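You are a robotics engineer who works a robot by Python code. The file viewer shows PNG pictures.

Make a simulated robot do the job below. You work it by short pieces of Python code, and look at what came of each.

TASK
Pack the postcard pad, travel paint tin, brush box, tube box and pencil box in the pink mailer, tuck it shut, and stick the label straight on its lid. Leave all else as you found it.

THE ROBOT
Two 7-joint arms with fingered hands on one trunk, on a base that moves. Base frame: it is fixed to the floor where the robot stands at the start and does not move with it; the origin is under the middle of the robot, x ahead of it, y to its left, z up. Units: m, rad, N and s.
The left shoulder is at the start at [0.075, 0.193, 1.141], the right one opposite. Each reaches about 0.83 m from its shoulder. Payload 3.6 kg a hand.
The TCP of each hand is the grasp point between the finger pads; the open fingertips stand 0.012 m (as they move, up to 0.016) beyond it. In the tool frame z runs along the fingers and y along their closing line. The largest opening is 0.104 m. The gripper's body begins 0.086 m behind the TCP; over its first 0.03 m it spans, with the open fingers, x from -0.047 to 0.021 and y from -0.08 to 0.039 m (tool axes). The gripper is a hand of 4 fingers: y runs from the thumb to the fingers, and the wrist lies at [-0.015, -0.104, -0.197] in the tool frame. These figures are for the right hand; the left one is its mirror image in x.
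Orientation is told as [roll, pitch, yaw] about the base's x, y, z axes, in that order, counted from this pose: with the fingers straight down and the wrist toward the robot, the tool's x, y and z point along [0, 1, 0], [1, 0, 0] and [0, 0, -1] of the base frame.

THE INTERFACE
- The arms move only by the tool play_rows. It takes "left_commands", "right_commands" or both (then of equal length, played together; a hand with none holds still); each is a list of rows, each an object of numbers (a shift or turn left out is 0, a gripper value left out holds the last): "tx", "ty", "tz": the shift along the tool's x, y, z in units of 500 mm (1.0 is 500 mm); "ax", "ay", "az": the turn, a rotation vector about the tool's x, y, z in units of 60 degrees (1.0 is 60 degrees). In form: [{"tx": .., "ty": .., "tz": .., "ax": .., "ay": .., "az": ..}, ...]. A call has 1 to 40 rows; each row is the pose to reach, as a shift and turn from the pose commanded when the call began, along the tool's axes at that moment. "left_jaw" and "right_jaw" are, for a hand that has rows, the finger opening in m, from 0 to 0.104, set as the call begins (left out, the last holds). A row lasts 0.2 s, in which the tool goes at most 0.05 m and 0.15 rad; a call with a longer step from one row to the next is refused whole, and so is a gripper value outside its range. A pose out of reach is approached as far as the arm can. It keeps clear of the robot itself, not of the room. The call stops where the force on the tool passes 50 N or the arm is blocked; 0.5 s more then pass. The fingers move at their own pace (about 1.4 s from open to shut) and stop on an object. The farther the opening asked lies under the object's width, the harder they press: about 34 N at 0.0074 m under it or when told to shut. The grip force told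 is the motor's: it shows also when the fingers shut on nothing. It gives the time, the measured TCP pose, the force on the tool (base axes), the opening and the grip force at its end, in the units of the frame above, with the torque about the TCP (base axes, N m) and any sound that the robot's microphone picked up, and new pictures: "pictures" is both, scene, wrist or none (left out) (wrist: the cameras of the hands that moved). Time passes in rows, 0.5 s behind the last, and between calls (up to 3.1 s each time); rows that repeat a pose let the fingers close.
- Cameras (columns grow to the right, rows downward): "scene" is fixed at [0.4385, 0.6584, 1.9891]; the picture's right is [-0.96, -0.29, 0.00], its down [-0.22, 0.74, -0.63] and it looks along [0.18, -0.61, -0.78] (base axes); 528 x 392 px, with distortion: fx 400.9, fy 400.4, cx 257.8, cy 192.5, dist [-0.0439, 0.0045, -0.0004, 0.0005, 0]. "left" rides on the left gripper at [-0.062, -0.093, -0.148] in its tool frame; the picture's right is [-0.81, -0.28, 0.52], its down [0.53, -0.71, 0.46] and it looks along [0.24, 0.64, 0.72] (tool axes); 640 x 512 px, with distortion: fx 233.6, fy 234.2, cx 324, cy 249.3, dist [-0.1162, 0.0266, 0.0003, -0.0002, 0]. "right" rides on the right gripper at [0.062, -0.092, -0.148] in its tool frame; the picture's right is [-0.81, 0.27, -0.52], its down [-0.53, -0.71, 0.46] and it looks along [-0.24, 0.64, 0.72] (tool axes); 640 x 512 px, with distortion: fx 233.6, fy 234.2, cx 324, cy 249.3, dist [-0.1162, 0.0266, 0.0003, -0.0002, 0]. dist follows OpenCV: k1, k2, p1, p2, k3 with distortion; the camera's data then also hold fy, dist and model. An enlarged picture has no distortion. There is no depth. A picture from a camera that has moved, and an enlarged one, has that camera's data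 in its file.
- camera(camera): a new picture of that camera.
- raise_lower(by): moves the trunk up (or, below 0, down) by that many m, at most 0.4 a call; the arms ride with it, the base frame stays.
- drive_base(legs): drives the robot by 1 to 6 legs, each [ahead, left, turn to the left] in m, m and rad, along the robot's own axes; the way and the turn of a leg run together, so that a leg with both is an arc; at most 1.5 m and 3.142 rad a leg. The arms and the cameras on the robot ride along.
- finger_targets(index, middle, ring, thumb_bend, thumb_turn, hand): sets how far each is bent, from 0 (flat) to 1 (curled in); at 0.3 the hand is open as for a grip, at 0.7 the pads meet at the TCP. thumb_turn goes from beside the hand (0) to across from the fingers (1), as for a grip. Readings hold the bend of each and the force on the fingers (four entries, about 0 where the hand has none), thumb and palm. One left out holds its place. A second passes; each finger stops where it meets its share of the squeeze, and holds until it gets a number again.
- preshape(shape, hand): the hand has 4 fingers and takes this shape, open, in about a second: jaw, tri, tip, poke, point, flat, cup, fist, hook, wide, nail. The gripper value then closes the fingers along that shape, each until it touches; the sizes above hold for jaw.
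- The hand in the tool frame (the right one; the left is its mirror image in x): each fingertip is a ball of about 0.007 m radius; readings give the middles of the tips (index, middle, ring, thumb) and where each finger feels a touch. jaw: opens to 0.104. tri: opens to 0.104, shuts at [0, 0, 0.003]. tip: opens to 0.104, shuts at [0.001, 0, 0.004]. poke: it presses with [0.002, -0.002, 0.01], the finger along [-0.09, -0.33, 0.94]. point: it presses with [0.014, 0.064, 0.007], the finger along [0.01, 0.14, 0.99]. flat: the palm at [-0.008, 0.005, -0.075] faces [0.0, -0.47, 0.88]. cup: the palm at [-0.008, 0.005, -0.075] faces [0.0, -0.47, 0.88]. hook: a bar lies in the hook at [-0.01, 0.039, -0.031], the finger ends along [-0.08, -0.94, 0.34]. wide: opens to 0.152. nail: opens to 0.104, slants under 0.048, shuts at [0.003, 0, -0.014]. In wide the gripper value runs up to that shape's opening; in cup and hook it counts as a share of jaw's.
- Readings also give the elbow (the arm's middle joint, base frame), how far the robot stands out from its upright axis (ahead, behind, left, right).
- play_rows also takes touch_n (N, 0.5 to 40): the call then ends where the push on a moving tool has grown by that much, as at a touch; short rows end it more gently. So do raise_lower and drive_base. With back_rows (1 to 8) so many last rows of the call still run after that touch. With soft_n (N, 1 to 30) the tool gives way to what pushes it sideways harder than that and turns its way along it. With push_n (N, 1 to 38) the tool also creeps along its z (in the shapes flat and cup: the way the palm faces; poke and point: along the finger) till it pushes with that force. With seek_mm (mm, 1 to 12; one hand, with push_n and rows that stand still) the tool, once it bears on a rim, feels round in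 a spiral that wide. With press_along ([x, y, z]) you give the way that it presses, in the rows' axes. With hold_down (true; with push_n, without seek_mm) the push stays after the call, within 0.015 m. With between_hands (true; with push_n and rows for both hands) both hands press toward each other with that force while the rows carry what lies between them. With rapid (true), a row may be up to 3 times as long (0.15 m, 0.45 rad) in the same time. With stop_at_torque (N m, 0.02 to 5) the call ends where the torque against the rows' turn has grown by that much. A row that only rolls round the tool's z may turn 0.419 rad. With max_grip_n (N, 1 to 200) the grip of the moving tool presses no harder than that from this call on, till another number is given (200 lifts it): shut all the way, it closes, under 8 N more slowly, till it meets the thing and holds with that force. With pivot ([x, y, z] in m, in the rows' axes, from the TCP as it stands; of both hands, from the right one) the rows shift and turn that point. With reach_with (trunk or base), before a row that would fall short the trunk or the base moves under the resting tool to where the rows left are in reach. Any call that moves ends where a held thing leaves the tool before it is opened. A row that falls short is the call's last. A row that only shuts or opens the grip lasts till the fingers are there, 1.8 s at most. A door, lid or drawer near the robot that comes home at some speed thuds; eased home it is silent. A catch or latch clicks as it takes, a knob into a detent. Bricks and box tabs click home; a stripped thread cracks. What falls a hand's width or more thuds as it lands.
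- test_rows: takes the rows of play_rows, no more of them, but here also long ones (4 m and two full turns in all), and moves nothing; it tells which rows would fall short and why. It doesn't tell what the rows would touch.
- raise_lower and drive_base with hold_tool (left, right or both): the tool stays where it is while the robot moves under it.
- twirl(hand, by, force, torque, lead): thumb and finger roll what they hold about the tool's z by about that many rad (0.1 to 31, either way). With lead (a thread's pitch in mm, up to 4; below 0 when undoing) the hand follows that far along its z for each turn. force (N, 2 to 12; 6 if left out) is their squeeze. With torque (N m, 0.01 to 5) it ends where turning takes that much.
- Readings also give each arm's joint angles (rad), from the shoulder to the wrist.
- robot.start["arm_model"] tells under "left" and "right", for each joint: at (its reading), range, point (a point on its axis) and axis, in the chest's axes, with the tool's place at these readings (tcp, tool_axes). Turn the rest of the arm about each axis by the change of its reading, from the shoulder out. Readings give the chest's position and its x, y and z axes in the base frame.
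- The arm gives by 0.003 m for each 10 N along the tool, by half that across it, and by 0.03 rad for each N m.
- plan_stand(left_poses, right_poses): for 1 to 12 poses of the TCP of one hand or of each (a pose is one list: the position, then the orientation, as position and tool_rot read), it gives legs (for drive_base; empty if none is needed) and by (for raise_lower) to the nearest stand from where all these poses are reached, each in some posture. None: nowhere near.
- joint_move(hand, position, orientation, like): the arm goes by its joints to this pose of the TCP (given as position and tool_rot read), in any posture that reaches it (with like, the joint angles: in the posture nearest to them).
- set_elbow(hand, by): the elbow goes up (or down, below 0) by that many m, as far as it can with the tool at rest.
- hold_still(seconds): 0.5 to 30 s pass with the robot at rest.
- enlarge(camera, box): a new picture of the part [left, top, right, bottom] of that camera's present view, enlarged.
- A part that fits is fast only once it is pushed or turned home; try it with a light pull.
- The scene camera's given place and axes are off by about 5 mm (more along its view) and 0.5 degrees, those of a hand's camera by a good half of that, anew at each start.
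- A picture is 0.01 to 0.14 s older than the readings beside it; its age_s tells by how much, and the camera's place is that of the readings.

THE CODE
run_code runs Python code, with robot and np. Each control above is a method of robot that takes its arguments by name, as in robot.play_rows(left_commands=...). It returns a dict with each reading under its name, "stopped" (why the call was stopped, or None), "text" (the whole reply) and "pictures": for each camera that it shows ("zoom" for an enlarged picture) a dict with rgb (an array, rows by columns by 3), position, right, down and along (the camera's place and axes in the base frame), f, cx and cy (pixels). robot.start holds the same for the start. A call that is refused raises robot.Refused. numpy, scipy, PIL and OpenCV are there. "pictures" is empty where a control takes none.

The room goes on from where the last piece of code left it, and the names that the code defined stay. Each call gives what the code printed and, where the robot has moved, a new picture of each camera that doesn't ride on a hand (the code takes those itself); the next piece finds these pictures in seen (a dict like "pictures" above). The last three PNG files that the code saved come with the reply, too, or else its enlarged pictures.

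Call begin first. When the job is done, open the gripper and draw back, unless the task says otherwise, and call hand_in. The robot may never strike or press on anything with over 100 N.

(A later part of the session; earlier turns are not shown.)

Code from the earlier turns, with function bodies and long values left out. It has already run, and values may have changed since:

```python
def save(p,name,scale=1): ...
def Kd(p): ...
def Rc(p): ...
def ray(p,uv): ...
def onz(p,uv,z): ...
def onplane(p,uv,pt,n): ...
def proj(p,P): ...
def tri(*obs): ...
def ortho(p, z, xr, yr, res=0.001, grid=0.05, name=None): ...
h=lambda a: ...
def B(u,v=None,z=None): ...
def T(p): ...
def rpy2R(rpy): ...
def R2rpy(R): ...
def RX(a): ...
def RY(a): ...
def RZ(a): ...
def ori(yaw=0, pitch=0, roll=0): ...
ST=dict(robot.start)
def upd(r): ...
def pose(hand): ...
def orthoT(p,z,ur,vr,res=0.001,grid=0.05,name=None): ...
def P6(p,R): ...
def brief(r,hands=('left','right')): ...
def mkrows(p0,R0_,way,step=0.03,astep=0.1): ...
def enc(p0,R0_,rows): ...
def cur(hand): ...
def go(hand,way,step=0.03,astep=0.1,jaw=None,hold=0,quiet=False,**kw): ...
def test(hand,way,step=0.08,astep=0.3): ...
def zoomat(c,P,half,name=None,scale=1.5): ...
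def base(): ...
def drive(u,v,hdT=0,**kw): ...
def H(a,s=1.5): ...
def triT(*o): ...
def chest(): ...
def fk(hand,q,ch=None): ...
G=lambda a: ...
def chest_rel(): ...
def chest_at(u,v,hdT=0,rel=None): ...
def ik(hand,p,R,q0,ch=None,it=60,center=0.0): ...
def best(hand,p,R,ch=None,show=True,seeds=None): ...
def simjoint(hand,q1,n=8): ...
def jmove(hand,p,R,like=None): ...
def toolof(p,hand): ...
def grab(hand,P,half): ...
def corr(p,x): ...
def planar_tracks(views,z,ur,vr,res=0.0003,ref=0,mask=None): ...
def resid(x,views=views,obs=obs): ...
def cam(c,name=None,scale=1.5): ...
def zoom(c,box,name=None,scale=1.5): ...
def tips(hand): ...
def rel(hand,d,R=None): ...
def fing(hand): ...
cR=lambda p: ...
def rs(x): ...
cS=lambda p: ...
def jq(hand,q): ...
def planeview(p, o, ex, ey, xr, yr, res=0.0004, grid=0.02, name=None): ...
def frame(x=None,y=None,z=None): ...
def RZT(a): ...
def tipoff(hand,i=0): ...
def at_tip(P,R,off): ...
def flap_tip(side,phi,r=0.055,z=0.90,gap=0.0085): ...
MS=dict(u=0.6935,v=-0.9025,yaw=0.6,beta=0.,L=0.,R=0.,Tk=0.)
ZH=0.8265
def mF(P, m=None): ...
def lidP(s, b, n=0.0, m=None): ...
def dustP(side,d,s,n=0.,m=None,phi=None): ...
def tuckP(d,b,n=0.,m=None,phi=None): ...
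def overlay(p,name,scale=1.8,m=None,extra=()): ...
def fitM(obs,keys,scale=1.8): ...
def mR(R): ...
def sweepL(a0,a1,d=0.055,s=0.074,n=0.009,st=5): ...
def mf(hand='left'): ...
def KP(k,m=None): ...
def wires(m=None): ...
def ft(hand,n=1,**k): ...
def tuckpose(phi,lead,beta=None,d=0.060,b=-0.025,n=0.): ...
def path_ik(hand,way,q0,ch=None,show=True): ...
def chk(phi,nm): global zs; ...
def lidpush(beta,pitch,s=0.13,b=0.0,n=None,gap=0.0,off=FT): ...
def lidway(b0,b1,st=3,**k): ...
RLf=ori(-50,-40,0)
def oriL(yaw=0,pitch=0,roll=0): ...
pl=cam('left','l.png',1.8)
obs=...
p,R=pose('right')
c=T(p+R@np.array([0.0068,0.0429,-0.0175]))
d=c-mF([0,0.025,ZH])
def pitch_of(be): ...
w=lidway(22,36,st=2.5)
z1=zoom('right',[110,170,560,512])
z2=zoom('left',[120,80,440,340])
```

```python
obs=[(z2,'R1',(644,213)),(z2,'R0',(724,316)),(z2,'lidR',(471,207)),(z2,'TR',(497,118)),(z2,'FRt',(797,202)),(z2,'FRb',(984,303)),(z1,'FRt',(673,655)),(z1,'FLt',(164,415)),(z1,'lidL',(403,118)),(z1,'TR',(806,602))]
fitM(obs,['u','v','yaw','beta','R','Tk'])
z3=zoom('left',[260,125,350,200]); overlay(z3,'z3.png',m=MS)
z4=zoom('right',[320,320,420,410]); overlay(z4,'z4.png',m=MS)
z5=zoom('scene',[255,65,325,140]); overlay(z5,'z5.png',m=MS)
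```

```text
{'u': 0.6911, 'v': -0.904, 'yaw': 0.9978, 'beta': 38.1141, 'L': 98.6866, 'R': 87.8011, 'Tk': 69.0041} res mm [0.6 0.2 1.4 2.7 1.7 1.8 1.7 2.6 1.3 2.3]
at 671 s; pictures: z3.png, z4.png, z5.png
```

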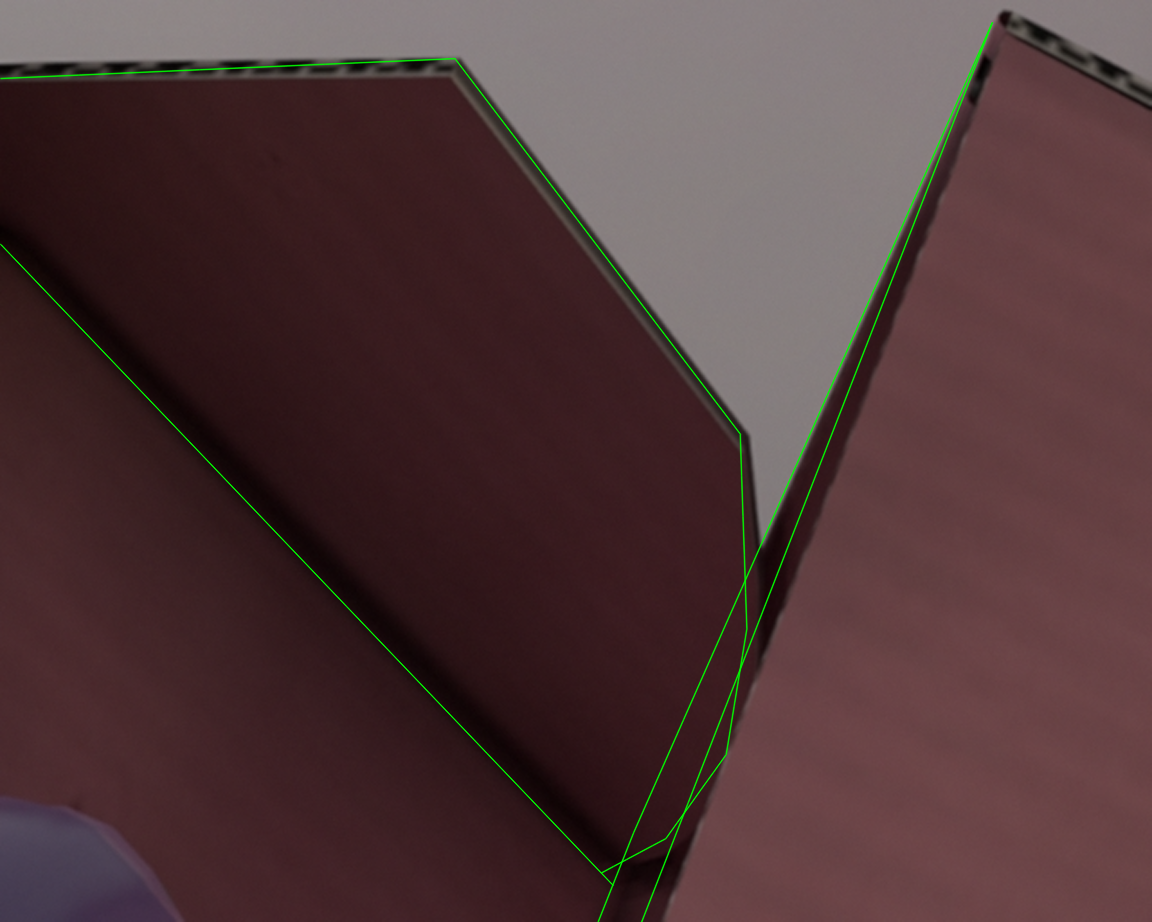

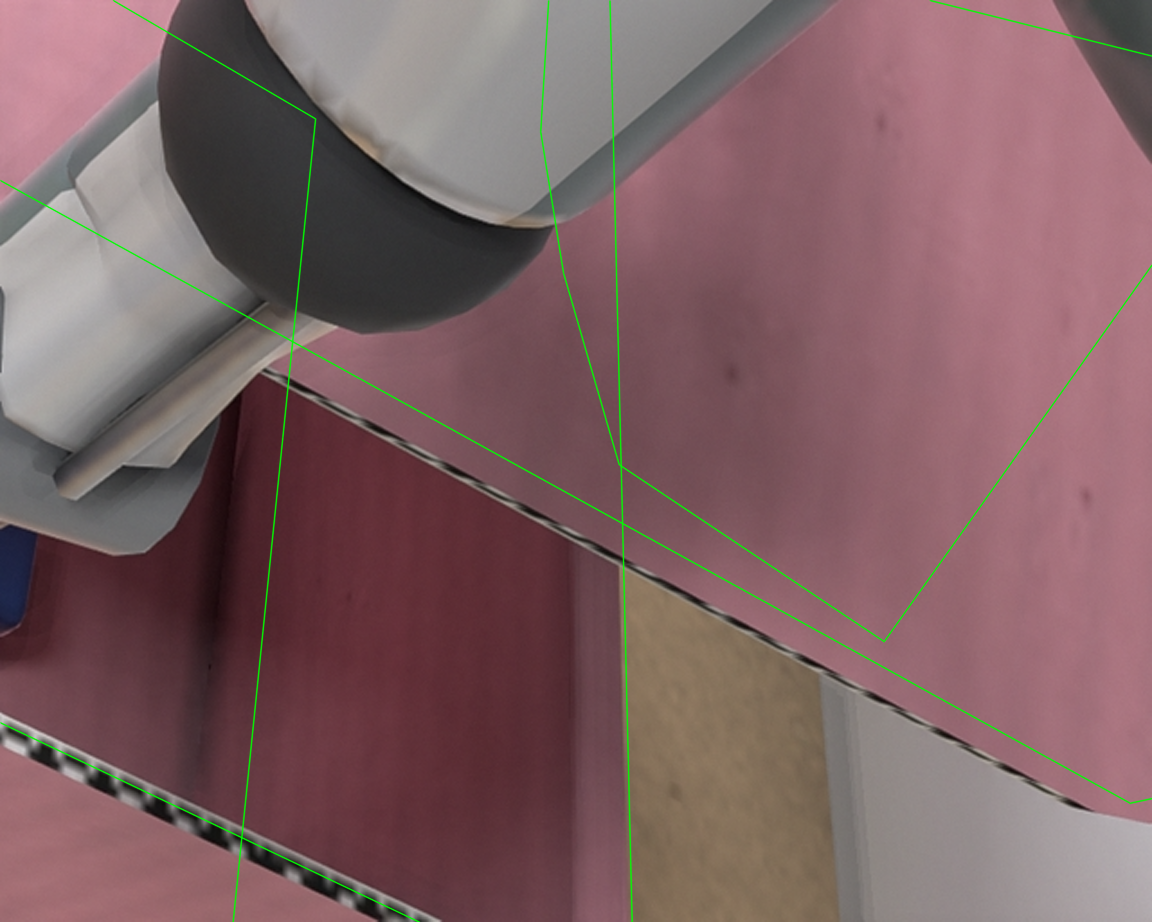

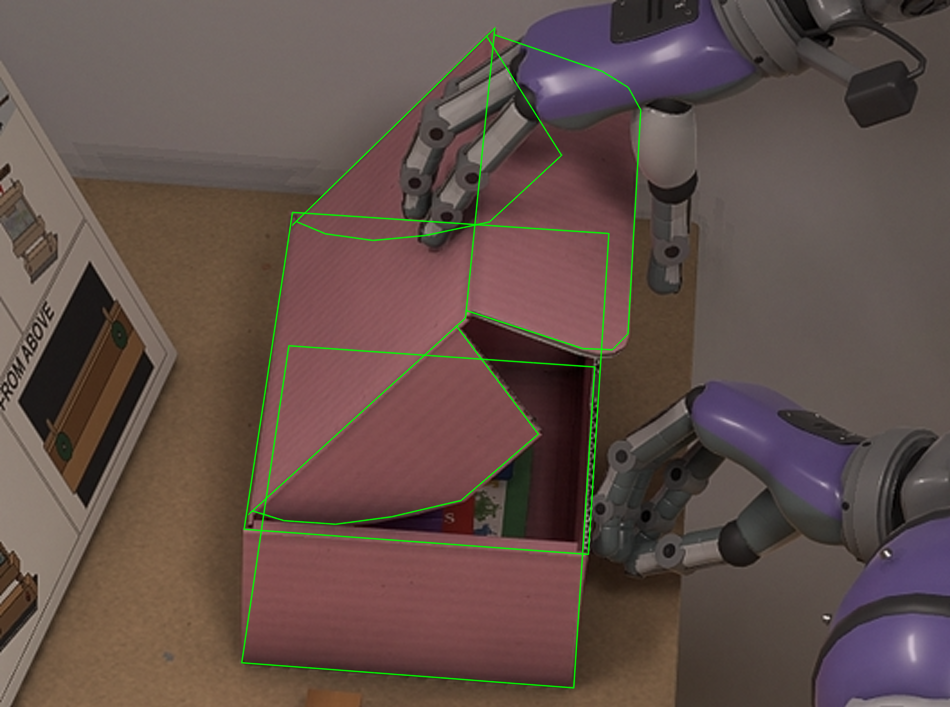

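```python
def pitch_of(be): return float(np.interp(be,[36,46,60],[-13,-13,-14]))
w=lidway(36,46,st=2.5); print(T(w[0][0]),T(cur('right')[0]))
go('right',w,step=0.008,touch_n=4,hold=3); mf('right'); mf('left')
print(tips('right'))
MS['beta']=48
z1=zoom('right',[110,170,560,512]); overlay(z1,'z1.png',m=MS)
z2=zoom('left',[120,80,440,340]); overlay(z2,'z2.png',m=MS)
z5=zoom('scene',[255,65,325,140]); overlay(z5,'z5.png',m=MS)
```

```text
[ 0.5587 -0.8783  0.9248] [ 0.5641 -0.8768  0.9279]
t=674.3 stopped=None
 right T=[ 0.5446 -0.8768  0.9139] rpyT=[ -0.2 -12.9   1.3] F_T=[ 1.8 -0.2 -0.4] M=[ 0.01 -0.02  0.02] open=0.0942 grip=0.1 elbowT=[ 0.174 -1.071  1.037] q=[ 1.19  1.11 -0.76  2.24  0.66 -1.14  0.83]
 extra: {'left_mean force': [-1.92, 0.16, -0.18], 'left_touch': [None, None, [0.0338, 0.0193, -0.0053], None], 'right_mean force': [1.7, 0.22, 0.79], 'right_touch': [[0.0061, 0.0467, 0.0077], None, None, None], "right joints allow a turn about the tool's z of": [1.047, -3.84]}
  meanF [ 1.71 -0.07  0.79] ff [1.6, 0.0, 0.0, 0.0, 0.0, 0.1] touch [[0.0061, 0.0467, 0.0077], None, None, None]
  meanF [-1.87  0.48 -0.18] ff [0.0, 0.0, 1.8, 0.0, 0.0, 0.0] touch [None, None, [0.0338, 0.0193, -0.0053], None]
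[[ 0.5949 -0.8688  0.9199]
 [ 0.6035 -0.8871  0.9232]
 [ 0.6041 -0.9032  0.928 ]
 [ 0.4877 -0.8779  0.9001]]
at 676 s; pictures: scene, z1.png, z2.png, z5.png
```

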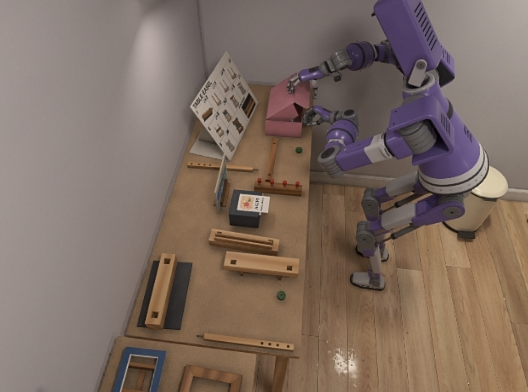

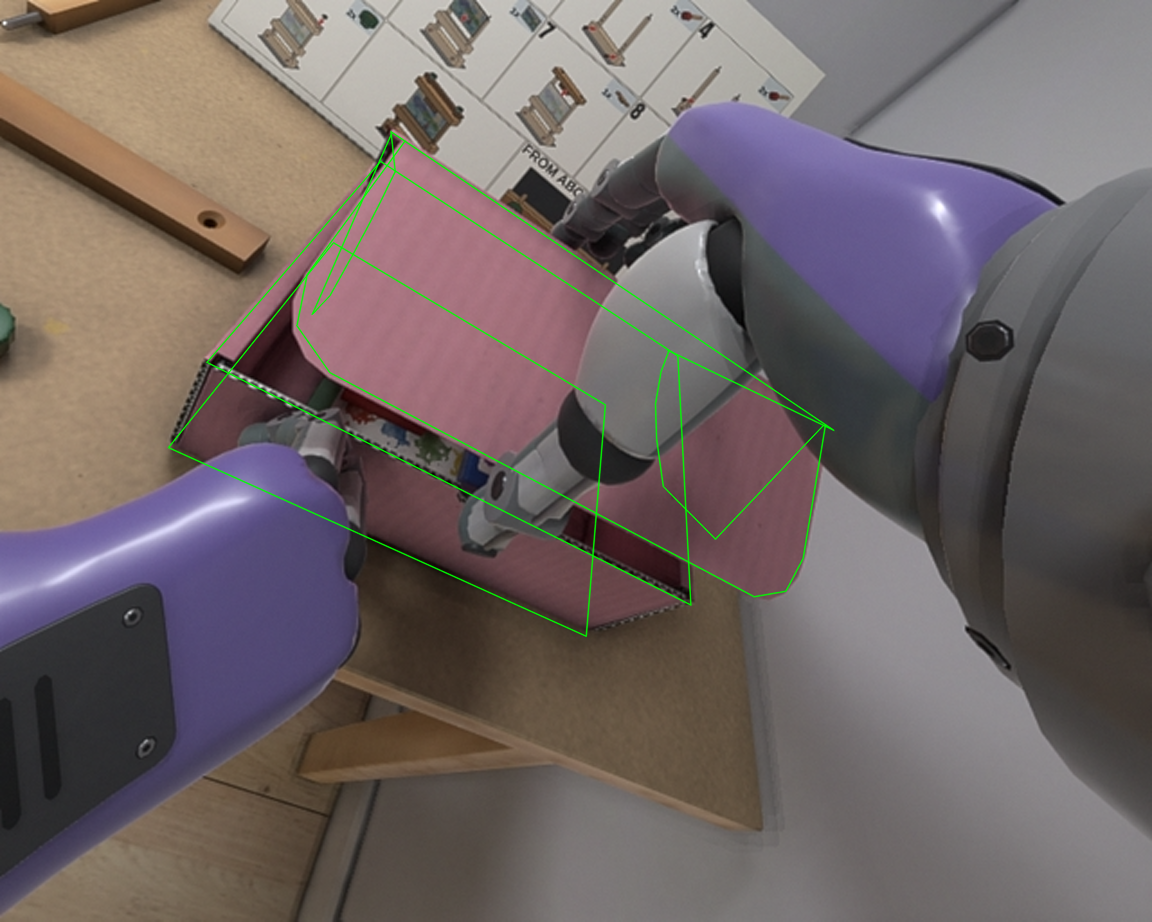

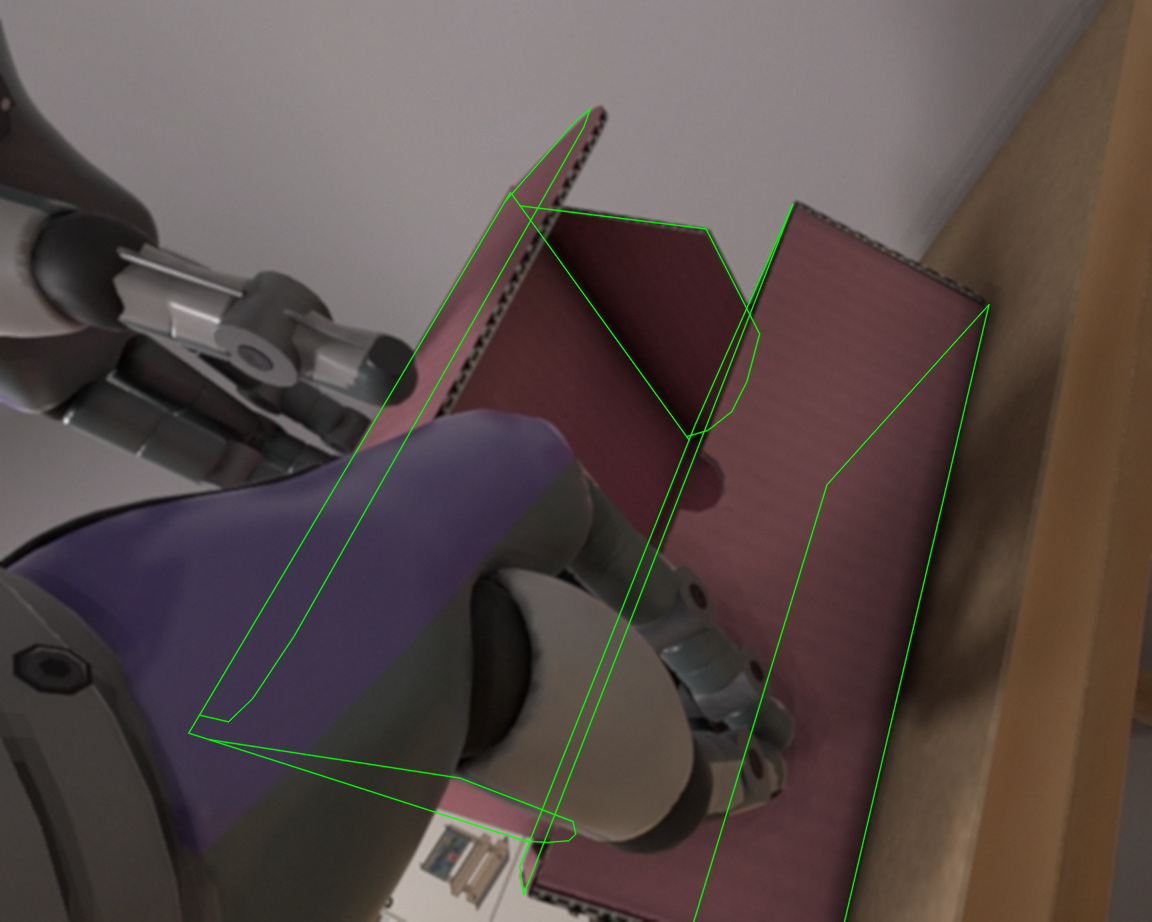

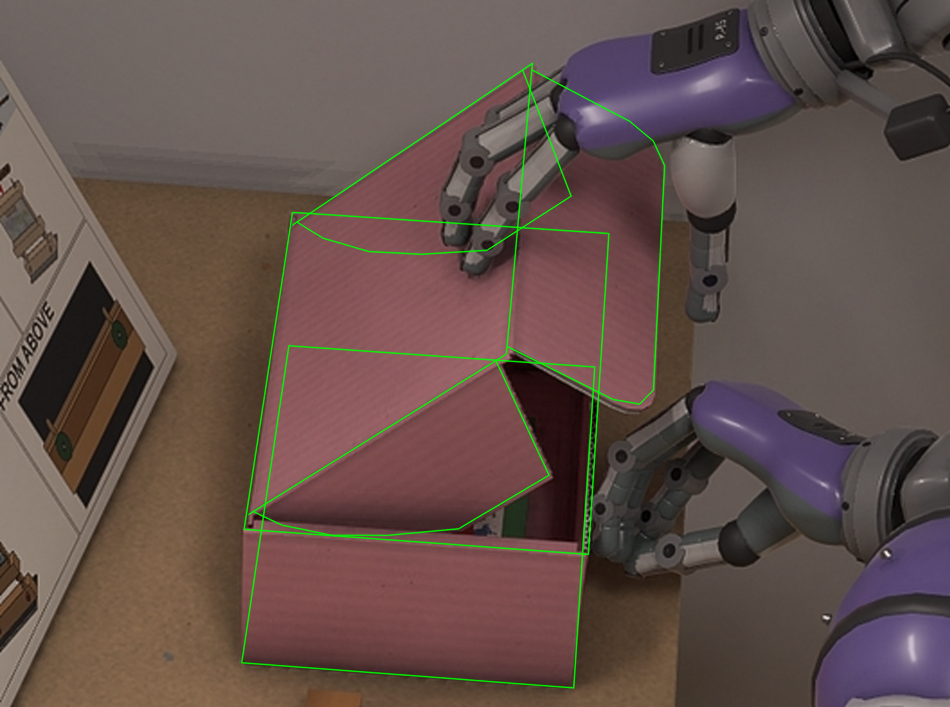

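```python
MS.update({'beta':48.4,'Tk':71})
RLb=oriL(-90,-35,-3)
way=[(B(0.485,-0.825,0.79),RLf),(B(0.478,-0.74,0.80),RLf),(B(0.49,-0.70,0.85),ori(-60,-35)),(B(0.58,-0.68,0.88),oriL(-80,-25,15)),(B(0.72,-0.70,0.86),oriL(-90,-35,5)),(B(0.73,-0.77,0.82),RLb),(B(0.728,-0.85,0.80),RLb),(B(0.707,-0.85,0.80),RLb)]
path_ik('left',way,np.array(ST['left_joint angles']))
go('left',way[:1],step=0.005,hold=3); mf('right')
z5=zoom('scene',[255,65,325,140]); overlay(z5,'z5.png',m=MS)
```

```text
T [ 0.485 -0.825  0.79 ] e 0.000 m 0.45 [ 1.34  0.05 -1.71  1.75 -0.4  -1.42  0.97] elbow [ 0.397 -0.459  0.928] wrist [ 0.316 -0.735  0.905]
  T [ 0.478 -0.74   0.8  ] e 0.000 m 0.46 [ 1.34  0.31 -1.74  2.06 -0.44 -1.48  0.97] elbow [ 0.406 -0.378  0.933] wrist [ 0.309 -0.65   0.915]
  T [ 0.49 -0.7   0.85] e 0.000 m 0.22 [ 1.51  0.5  -1.65  2.29 -0.09 -1.4   0.79] elbow [ 0.435 -0.327  0.985] wrist [ 0.345 -0.602  0.989]
  T [ 0.58 -0.68  0.88] e 0.000 m 0.52 [ 1.87  0.81 -1.74  1.99  0.54 -0.31  0.56] elbow [ 0.438 -0.243  1.088] wrist [ 0.513 -0.512  1.012]
  T [ 0.72 -0.7   0.86] e 0.000 m 0.08 [ 2.06  0.23 -2.49  0.77  0.79  0.95  0.96] elbow [ 0.489 -0.406  1.112] wrist [ 0.718 -0.501  0.962]
  T [ 0.73 -0.77  0.82] e 0.043 m 0.00 [ 1.76 -0.1  -2.57  0.03  0.74  1.23  1.33] elbow [ 0.448 -0.504  1.021] wrist [ 0.718 -0.572  0.942]
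  T [ 0.728 -0.85   0.8  ] e 0.081 m 0.00 [ 1.76 -0.24 -2.57  0.03  0.75  1.1   1.35] elbow [ 0.432 -0.543  1.024] wrist [ 0.69  -0.649  0.945]
  T [ 0.707 -0.85   0.8  ] e 0.061 m 0.00 [ 1.74 -0.24 -2.57  0.03  0.75  1.09  1.34] elbow [ 0.429 -0.544  1.019] wrist [ 0.685 -0.65   0.936]
t=680.2 stopped=None
 left T=[ 0.4885 -0.8242  0.7909] rpyT=[ 33.1 -24.5 -57.3] F_T=[-0.8 -0.2  0.2] M=[-0.02 -0.01  0.05] open=0.0000 grip=6.3 elbowT=[ 0.399 -0.457  0.931] q=[ 1.35  0.05 -1.71  1.75 -0.39 -1.42  0.97]
 extra: {'left_mean force': [-0.15, 0.24, 0.04], 'right_mean force': [0.96, 0.19, 0.36], 'right_touch': [[0.0062, 0.0451, 0.0073], None, None, None], "left joints allow a turn about the tool's z of": [1.745, -1.222]}
  meanF [0.98 0.03 0.36] ff [0.9, 0.0, 0.0, 0.0, 0.0, 0.0] touch [[0.0062, 0.0451, 0.0073], None, None, None]
at 680 s; pictures: scene, z5.png
```

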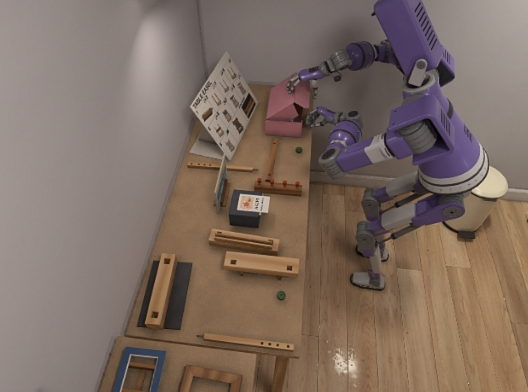

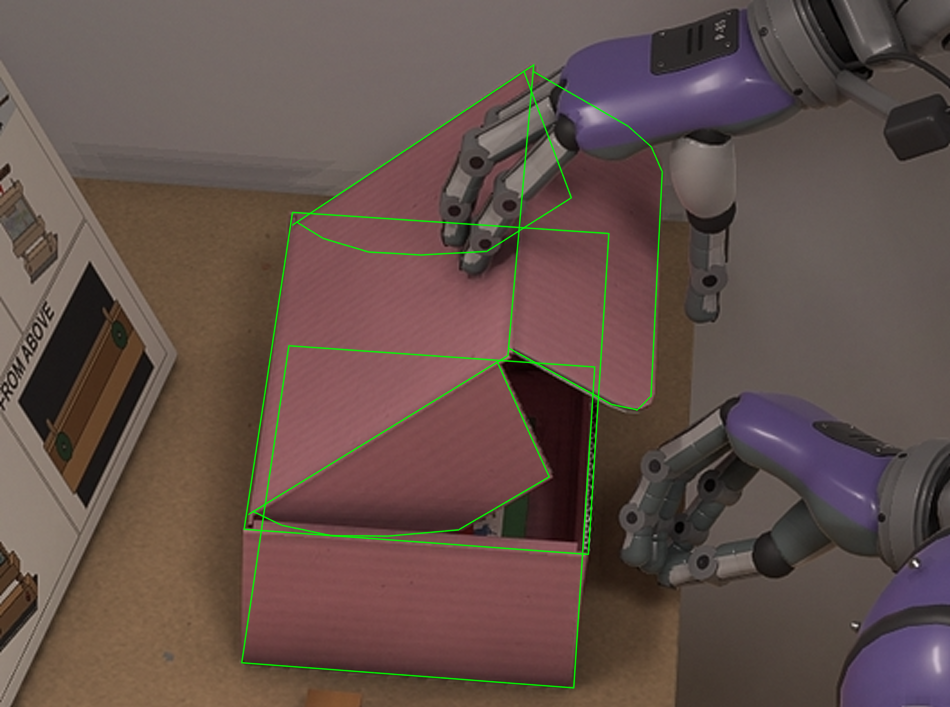

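```python
def side(tilt,yaw=0):
    t=np.radians(tilt); y=np.radians(yaw)
    h=np.array([np.cos(y),np.sin(y),0]); l=np.array([-np.sin(y),np.cos(y),0])
    return frame(z=-np.cos(t)*l-np.sin(t)*np.array([0,0,1.]),y=h)
RLs=side(25,0)
off=np.array([0.0114,0.025,0.004])
pb,_=at_tip(mF([0.010,0.08,0.797]),RLs,off); print(T(pb))
way=[(B(0.478,-0.74,0.80),RLf),(B(0.50,-0.70,0.85),side(45,-10)),(B(0.58,-0.70,0.85),side(30,0)),(B(0.695,-0.72,0.83),RLs),(B(0.695,-0.76,0.81),RLs),(pb+B(0.015,0,0),RLs),(pb,RLs)]
path_ik('left',way,np.array(ST['left_joint angles']))
```

```text
[ 0.6747 -0.825   0.809 ]
  T [ 0.478 -0.74   0.8  ] e 0.000 m 0.46 [ 1.35  0.31 -1.75  2.06 -0.44 -1.48  0.97] elbow [ 0.407 -0.379  0.935] wrist [ 0.309 -0.65   0.915]
  T [ 0.5  -0.7   0.85] e 0.000 m 0.31 [ 1.15  0.72 -1.15  2.2   0.33 -0.91  1.7 ] elbow [ 0.366 -0.252  0.95 ] wrist [ 0.423 -0.534  0.979]
  T [ 0.58 -0.7   0.85] e 0.000 m 0.55 [ 1.05  0.67 -1.    1.96  0.23 -0.6   1.86] elbow [ 0.349 -0.261  0.929] wrist [ 0.476 -0.522  0.936]
  T [ 0.695 -0.72   0.83 ] e 0.000 m 0.92 [ 1.34  0.52 -1.19  1.39  0.53 -0.21  1.74] elbow [ 0.411 -0.315  0.96 ] wrist [ 0.591 -0.535  0.9  ]
  T [ 0.695 -0.76   0.81 ] e 0.000 m 0.78 [ 1.31  0.38 -1.17  1.26  0.47 -0.2   1.73] elbow [ 0.411 -0.357  0.944] wrist [ 0.591 -0.575  0.88 ]
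  T [ 0.69  -0.825  0.809] e 0.000 m 0.58 [ 1.31  0.18 -1.11  1.11  0.38 -0.24  1.71] elbow [ 0.409 -0.417  0.936] wrist [ 0.585 -0.64   0.879]
  T [ 0.675 -0.825  0.809] e 0.000 m 0.59 [ 1.25  0.19 -1.06  1.19  0.32 -0.29  1.71] elbow [ 0.398 -0.412  0.924] wrist [ 0.57  -0.64   0.879]
at 680 s; pictures: none, as the robot has not moved
```

```python
go('left',way[:1],step=0.02,touch_n=5,quiet=True)
go('left',way[1:3]+[(B(0.695,-0.69,0.845),RLs)],step=0.025,astep=0.09,jaw=0.04)
ft('left',2,thumb_turn=0.0,thumb_bend=0.2)
print(tips('left')); print(ST['left_fingertips'],ST['left_bend']); mf('right')
pl=cam('left','l.png',1.8); overlay(pl,'l.png',m=MS)
z5=zoom('scene',[235,65,345,175]); overlay(z5,'z5.png',m=MS)
```

```text
t=691.8 stopped=None
 left T=[ 0.6973 -0.6888  0.8488] rpyT=[-64.9  -0.3  -0.1] F_T=[-0.5  0.4  0.1] M=[ 0.03  0.02 -0.03] open=0.0387 grip=0.2 elbowT=[ 0.409 -0.285  0.975] q=[ 1.36  0.62 -1.2   1.48  0.61 -0.22  1.7 ]
 extra: {'right_touch': [[0.0055, 0.0439, 0.0095], None, None, None], "left joints allow a turn about the tool's z of": [1.222, -2.269]}
{'thumb_turn': 0.0, 'thumb_bend': 0.2} [[-0.006, 0.027, 0.004], [0.011, 0.028, 0.005], [0.028, 0.027, -0.0], [-0.016, -0.068, -0.002]] [0.55, 0.55, 0.55, 0.29, 0.87]
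[[ 0.7234 -0.6952  0.8518]
 [ 0.7244 -0.6887  0.8367]
 [ 0.724  -0.6768  0.8233]
 [ 0.6283 -0.6943  0.8631]]
[[-0.0055, 0.0266, 0.0044], [0.0109, 0.0275, 0.005], [0.0281, 0.027, -0.0001], [-0.016, -0.0684, -0.0015]] [0.55, 0.55, 0.55, 0.29, 0.87]
  meanF [0.94 0.2  0.64] ff [0.9, 0.0, 0.0, 0.1, 0.0, 0.0] touch [[0.0058, 0.0444, 0.0074], None, None, None]
at 696 s; pictures: scene, l.png, z5.png
```

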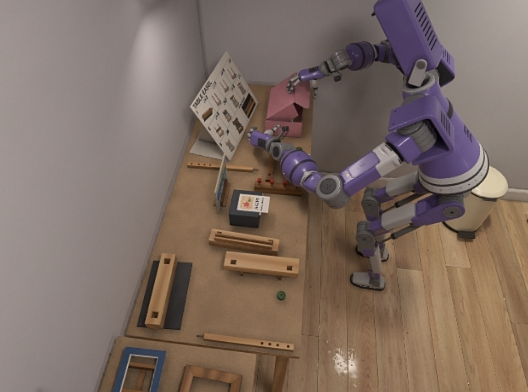

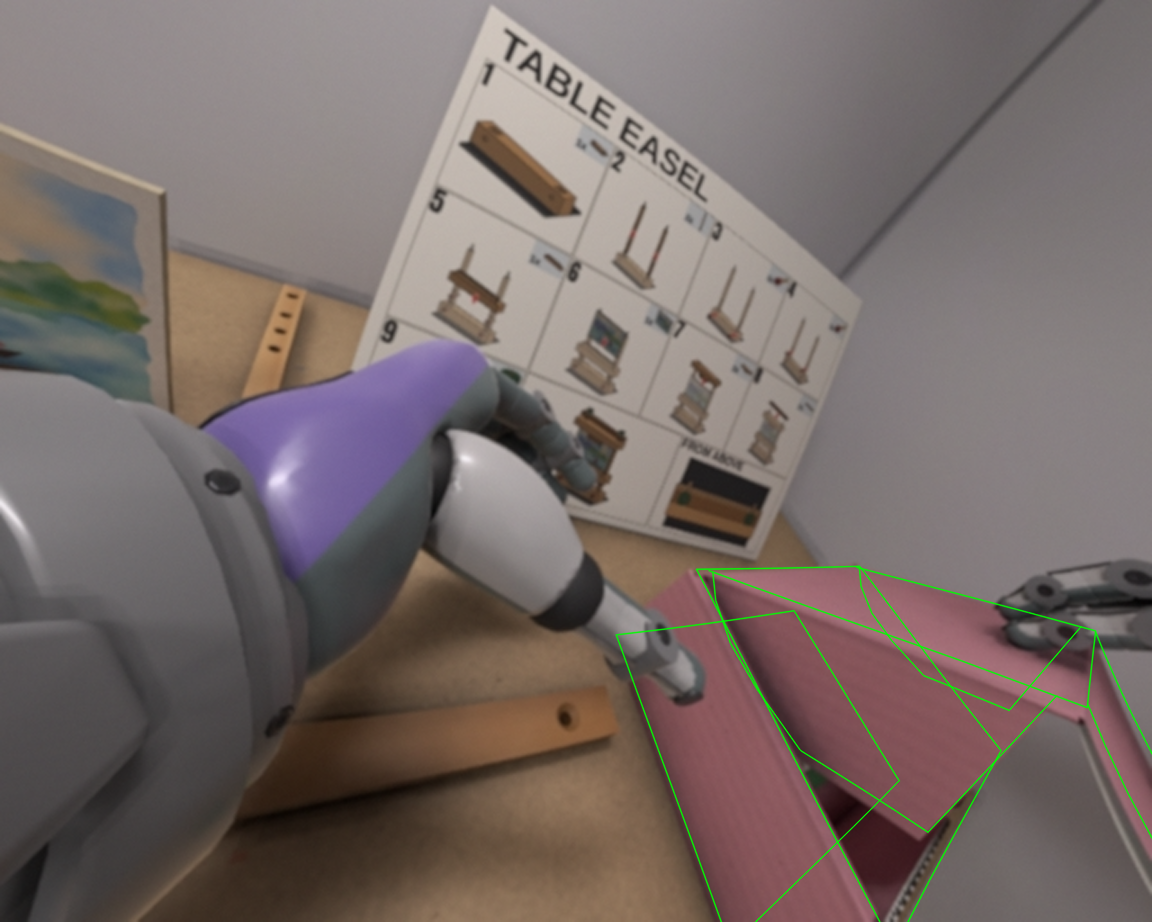

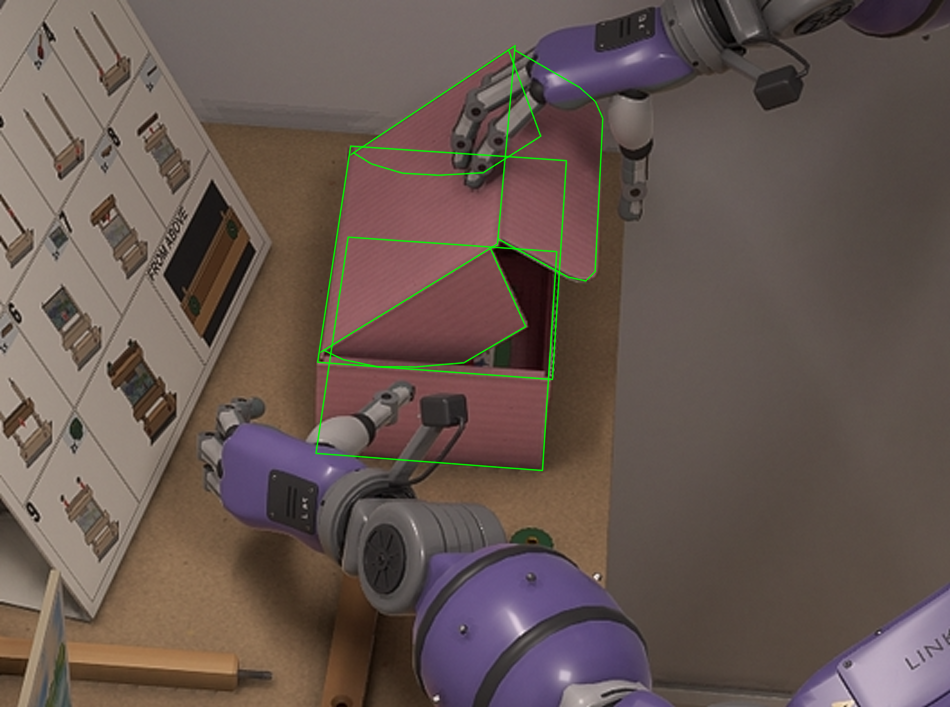

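```python
for i in range(6):
    ft('left',1,thumb_turn=0.0,thumb_bend=0.2)
    if ST['left_bend'][4]<0.05: break
print(tips('left'))
pl=cam('left','l.png',1.8); overlay(pl,'l.png',m=MS)
z5=zoom('scene',[235,65,345,175]); overlay(z5,'z5.png',m=MS)
```

```text
{'thumb_turn': 0.0, 'thumb_bend': 0.2} [[-0.006, 0.027, 0.004], [0.011, 0.028, 0.005], [0.028, 0.027, -0.0], [-0.059, -0.064, -0.015]] [0.55, 0.55, 0.55, 0.36, 0.61]
{'thumb_turn': 0.0, 'thumb_bend': 0.2} [[-0.006, 0.027, 0.004], [0.011, 0.028, 0.005], [0.028, 0.027, -0.0], [-0.062, -0.063, -0.017]] [0.55, 0.55, 0.55, 0.36, 0.58]
{'thumb_turn': 0.0, 'thumb_bend': 0.2} [[-0.006, 0.027, 0.004], [0.011, 0.028, 0.005], [0.028, 0.027, -0.0], [-0.066, -0.062, -0.02]] [0.55, 0.55, 0.55, 0.38, 0.56]
{'thumb_turn': 0.0, 'thumb_bend': 0.2} [[-0.006, 0.027, 0.004], [0.011, 0.028, 0.005], [0.028, 0.027, -0.0], [-0.074, -0.064, -0.026]] [0.55, 0.55, 0.55, 0.22, 0.48]
{'thumb_turn': 0.0, 'thumb_bend': 0.2} [[-0.006, 0.027, 0.004], [0.011, 0.028, 0.005], [0.028, 0.027, -0.0], [-0.08, -0.058, -0.031]] [0.55, 0.55, 0.55, 0.28, 0.42]
{'thumb_turn': 0.0, 'thumb_bend': 0.2} [[-0.006, 0.027, 0.004], [0.011, 0.028, 0.005], [0.028, 0.027, -0.0], [-0.086, -0.057, -0.037]] [0.55, 0.55, 0.55, 0.28, 0.37]
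[[ 0.7234 -0.6952  0.8518]
 [ 0.7244 -0.6887  0.8367]
 [ 0.724  -0.6768  0.8233]
 [ 0.6391 -0.6915  0.9414]]
at 708 s; pictures: scene, l.png, z5.png
```

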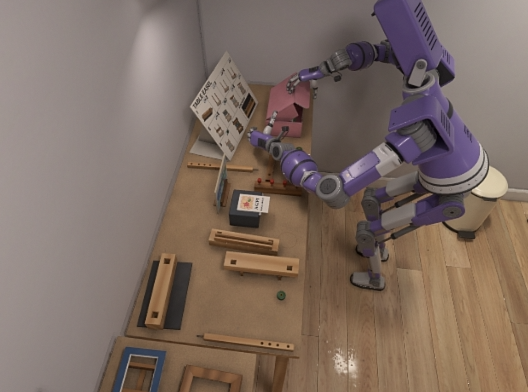

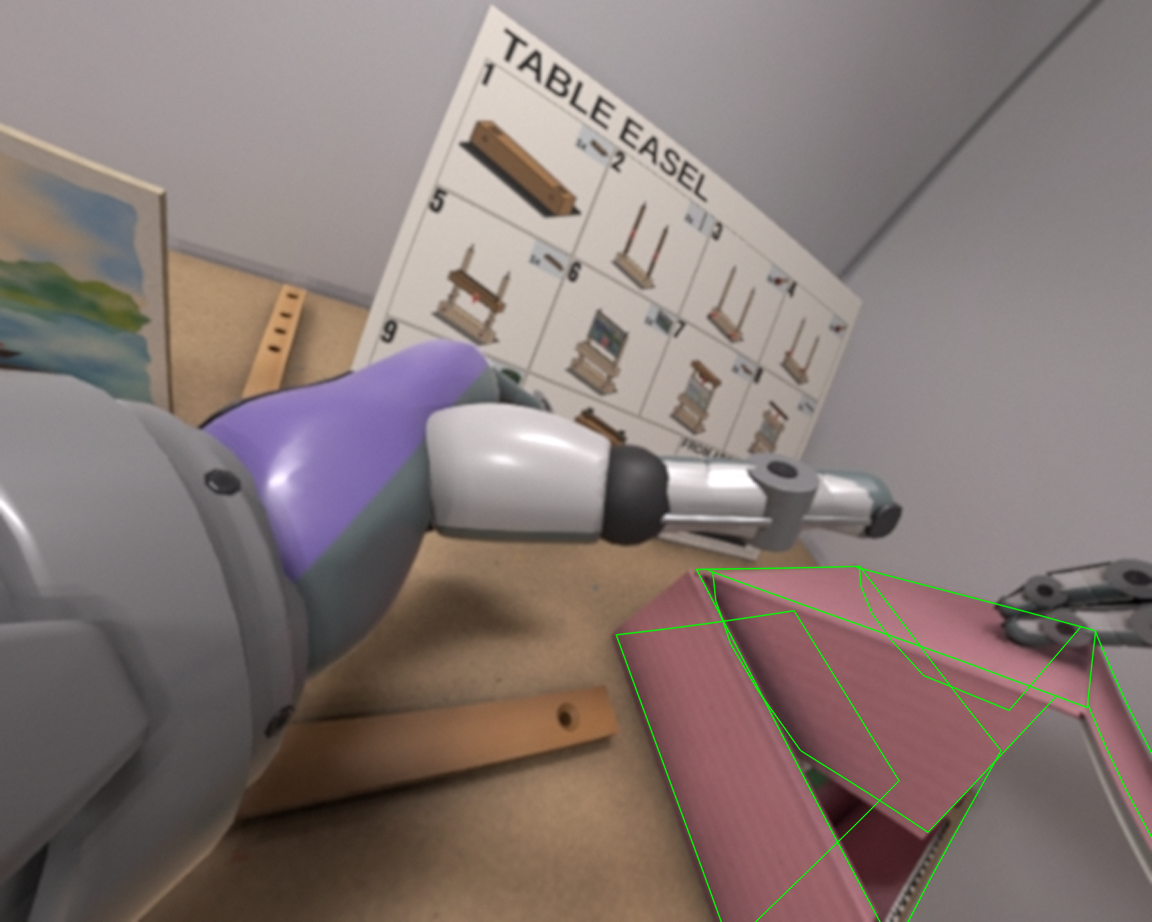

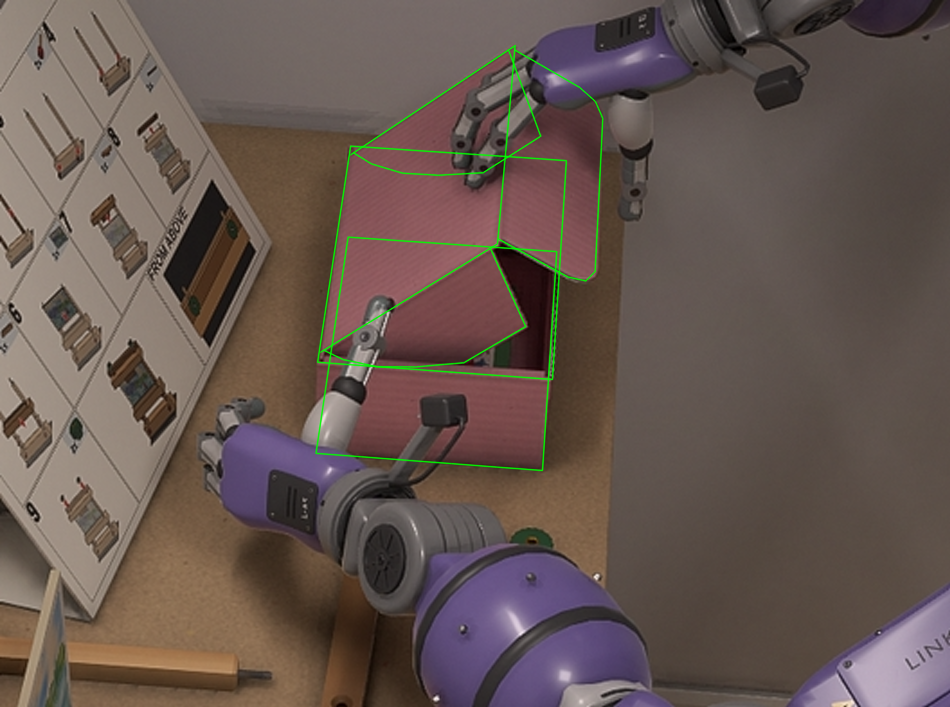

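```python
go('left',rel('left',(0,0,0)),max_grip_n=24,quiet=True)
for i in range(6):
    ft('left',1,thumb_turn=0.0,thumb_bend=0.2)
    if ST['left_bend'][4]<0.05: break
print(tips('left'))
p,R=pose('left'); print('final thumb', T(pb+RLs@np.array(ST['left_fingertips'][3])))
z5=zoom('scene',[235,65,345,175]); overlay(z5,'z5.png',m=MS)
```

```text
{'thumb_turn': 0.0, 'thumb_bend': 0.2} [[-0.006, 0.027, 0.004], [0.011, 0.028, 0.005], [0.028, 0.027, -0.0], [-0.108, -0.036, -0.083]] [0.55, 0.55, 0.55, 0.24, 0.01]
[[ 0.7227 -0.6963  0.8516]
 [ 0.7237 -0.6898  0.8365]
 [ 0.7233 -0.6779  0.8231]
 [ 0.6588 -0.6607  0.9815]]
final thumb [ 0.6385 -0.7953  0.9424]
at 712 s; pictures: scene, z5.png
```

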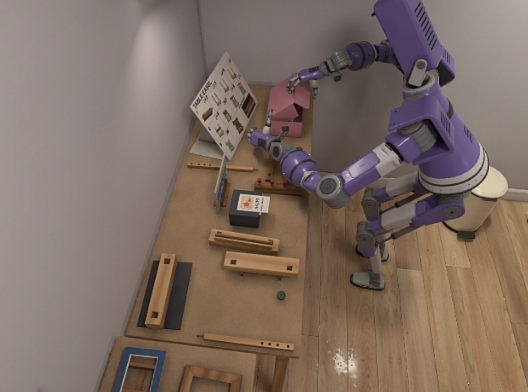

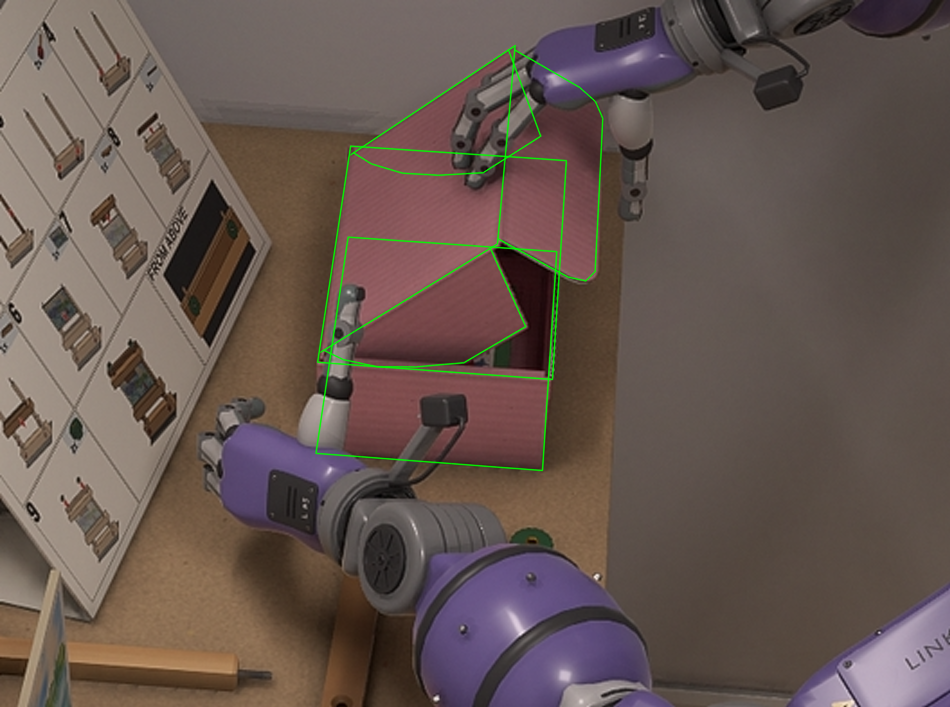

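```python
off=np.array([0.011,0.028,0.005])
pb,_=at_tip(mF([0.010,0.08,0.797]),RLs,off); print(T(pb))
go('left',[(B(0.688,-0.755,0.82),RLs),(pb+B(0.012,0,0),RLs)],step=0.015,touch_n=3); mf('left')
go('left',[(pb+B(0.001,0,0),RLs)],step=0.002,touch_n=1.5,hold=2); mf('left'); mf('right')
print(tips('left'), mF([0.002,0.08,0.8]))
pl=cam('left','l.png',1.8); overlay(pl,'l.png',m=MS)
z5=zoom('scene',[245,65,335,150]); overlay(z5,'z5.png',m=MS)
```

```text
[ 0.6717 -0.8239  0.8091]
t=720.2 stopped=None
 left T=[ 0.6838 -0.8232  0.8108] rpyT=[-64.9  -0.3   0.2] F_T=[-0.2  0.   0.1] M=[-0.   -0.02 -0.01] open=0.1340 grip=0.1 elbowT=[ 0.404 -0.413  0.926] q=[ 1.28  0.18 -1.07  1.16  0.37 -0.27  1.68]
 extra: {'right_touch': [[0.0046, 0.045, 0.0078], None, None, None], "left joints allow a turn about the tool's z of": [0.873, -1.571]}
  meanF [ 0.02  0.11 -0.12] ff [0.0, 0.0, 0.1, 0.1, 0.1, 0.1] touch [None, None, [0.0338, 0.0193, -0.0053], None]
t=722.1 stopped=None
 left T=[ 0.675  -0.8237  0.8099] rpyT=[-64.7  -0.3   0. ] F_T=[-0.5  0.2  0.6] M=[-0.01  0.01  0.  ] open=0.1339 grip=0.0 elbowT=[ 0.397 -0.412  0.923] q=[ 1.25  0.19 -1.05  1.2   0.31 -0.29  1.71]
 extra: {'left_mean force': [-0.35, -0.05, 0.28], 'right_mean force': [0.44, -0.19, 0.38], 'right_touch': [[0.0058, 0.0442, 0.009], None, None, None], "left joints allow a turn about the tool's z of": [1.047, -1.745]}
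  meanF [-0.35  0.01  0.28] ff [0.0, 0.1, 0.0, 0.1, 0.0, 0.0] touch [None, None, [0.0338, 0.0193, -0.0053], None]
  meanF [ 0.4  -0.26  0.38] ff [1.1, 0.1, 0.0, 0.0, 0.0, 0.1] touch [[0.0058, 0.0442, 0.009], None, None, None]
[[ 0.7016 -0.83    0.8132]
 [ 0.7025 -0.8236  0.7981]
 [ 0.7021 -0.8116  0.7847]
 [ 0.6379 -0.7946  0.9432]] [ 0.6917 -0.8239  0.8   ]
at 724 s; pictures: scene, l.png, z5.png
```

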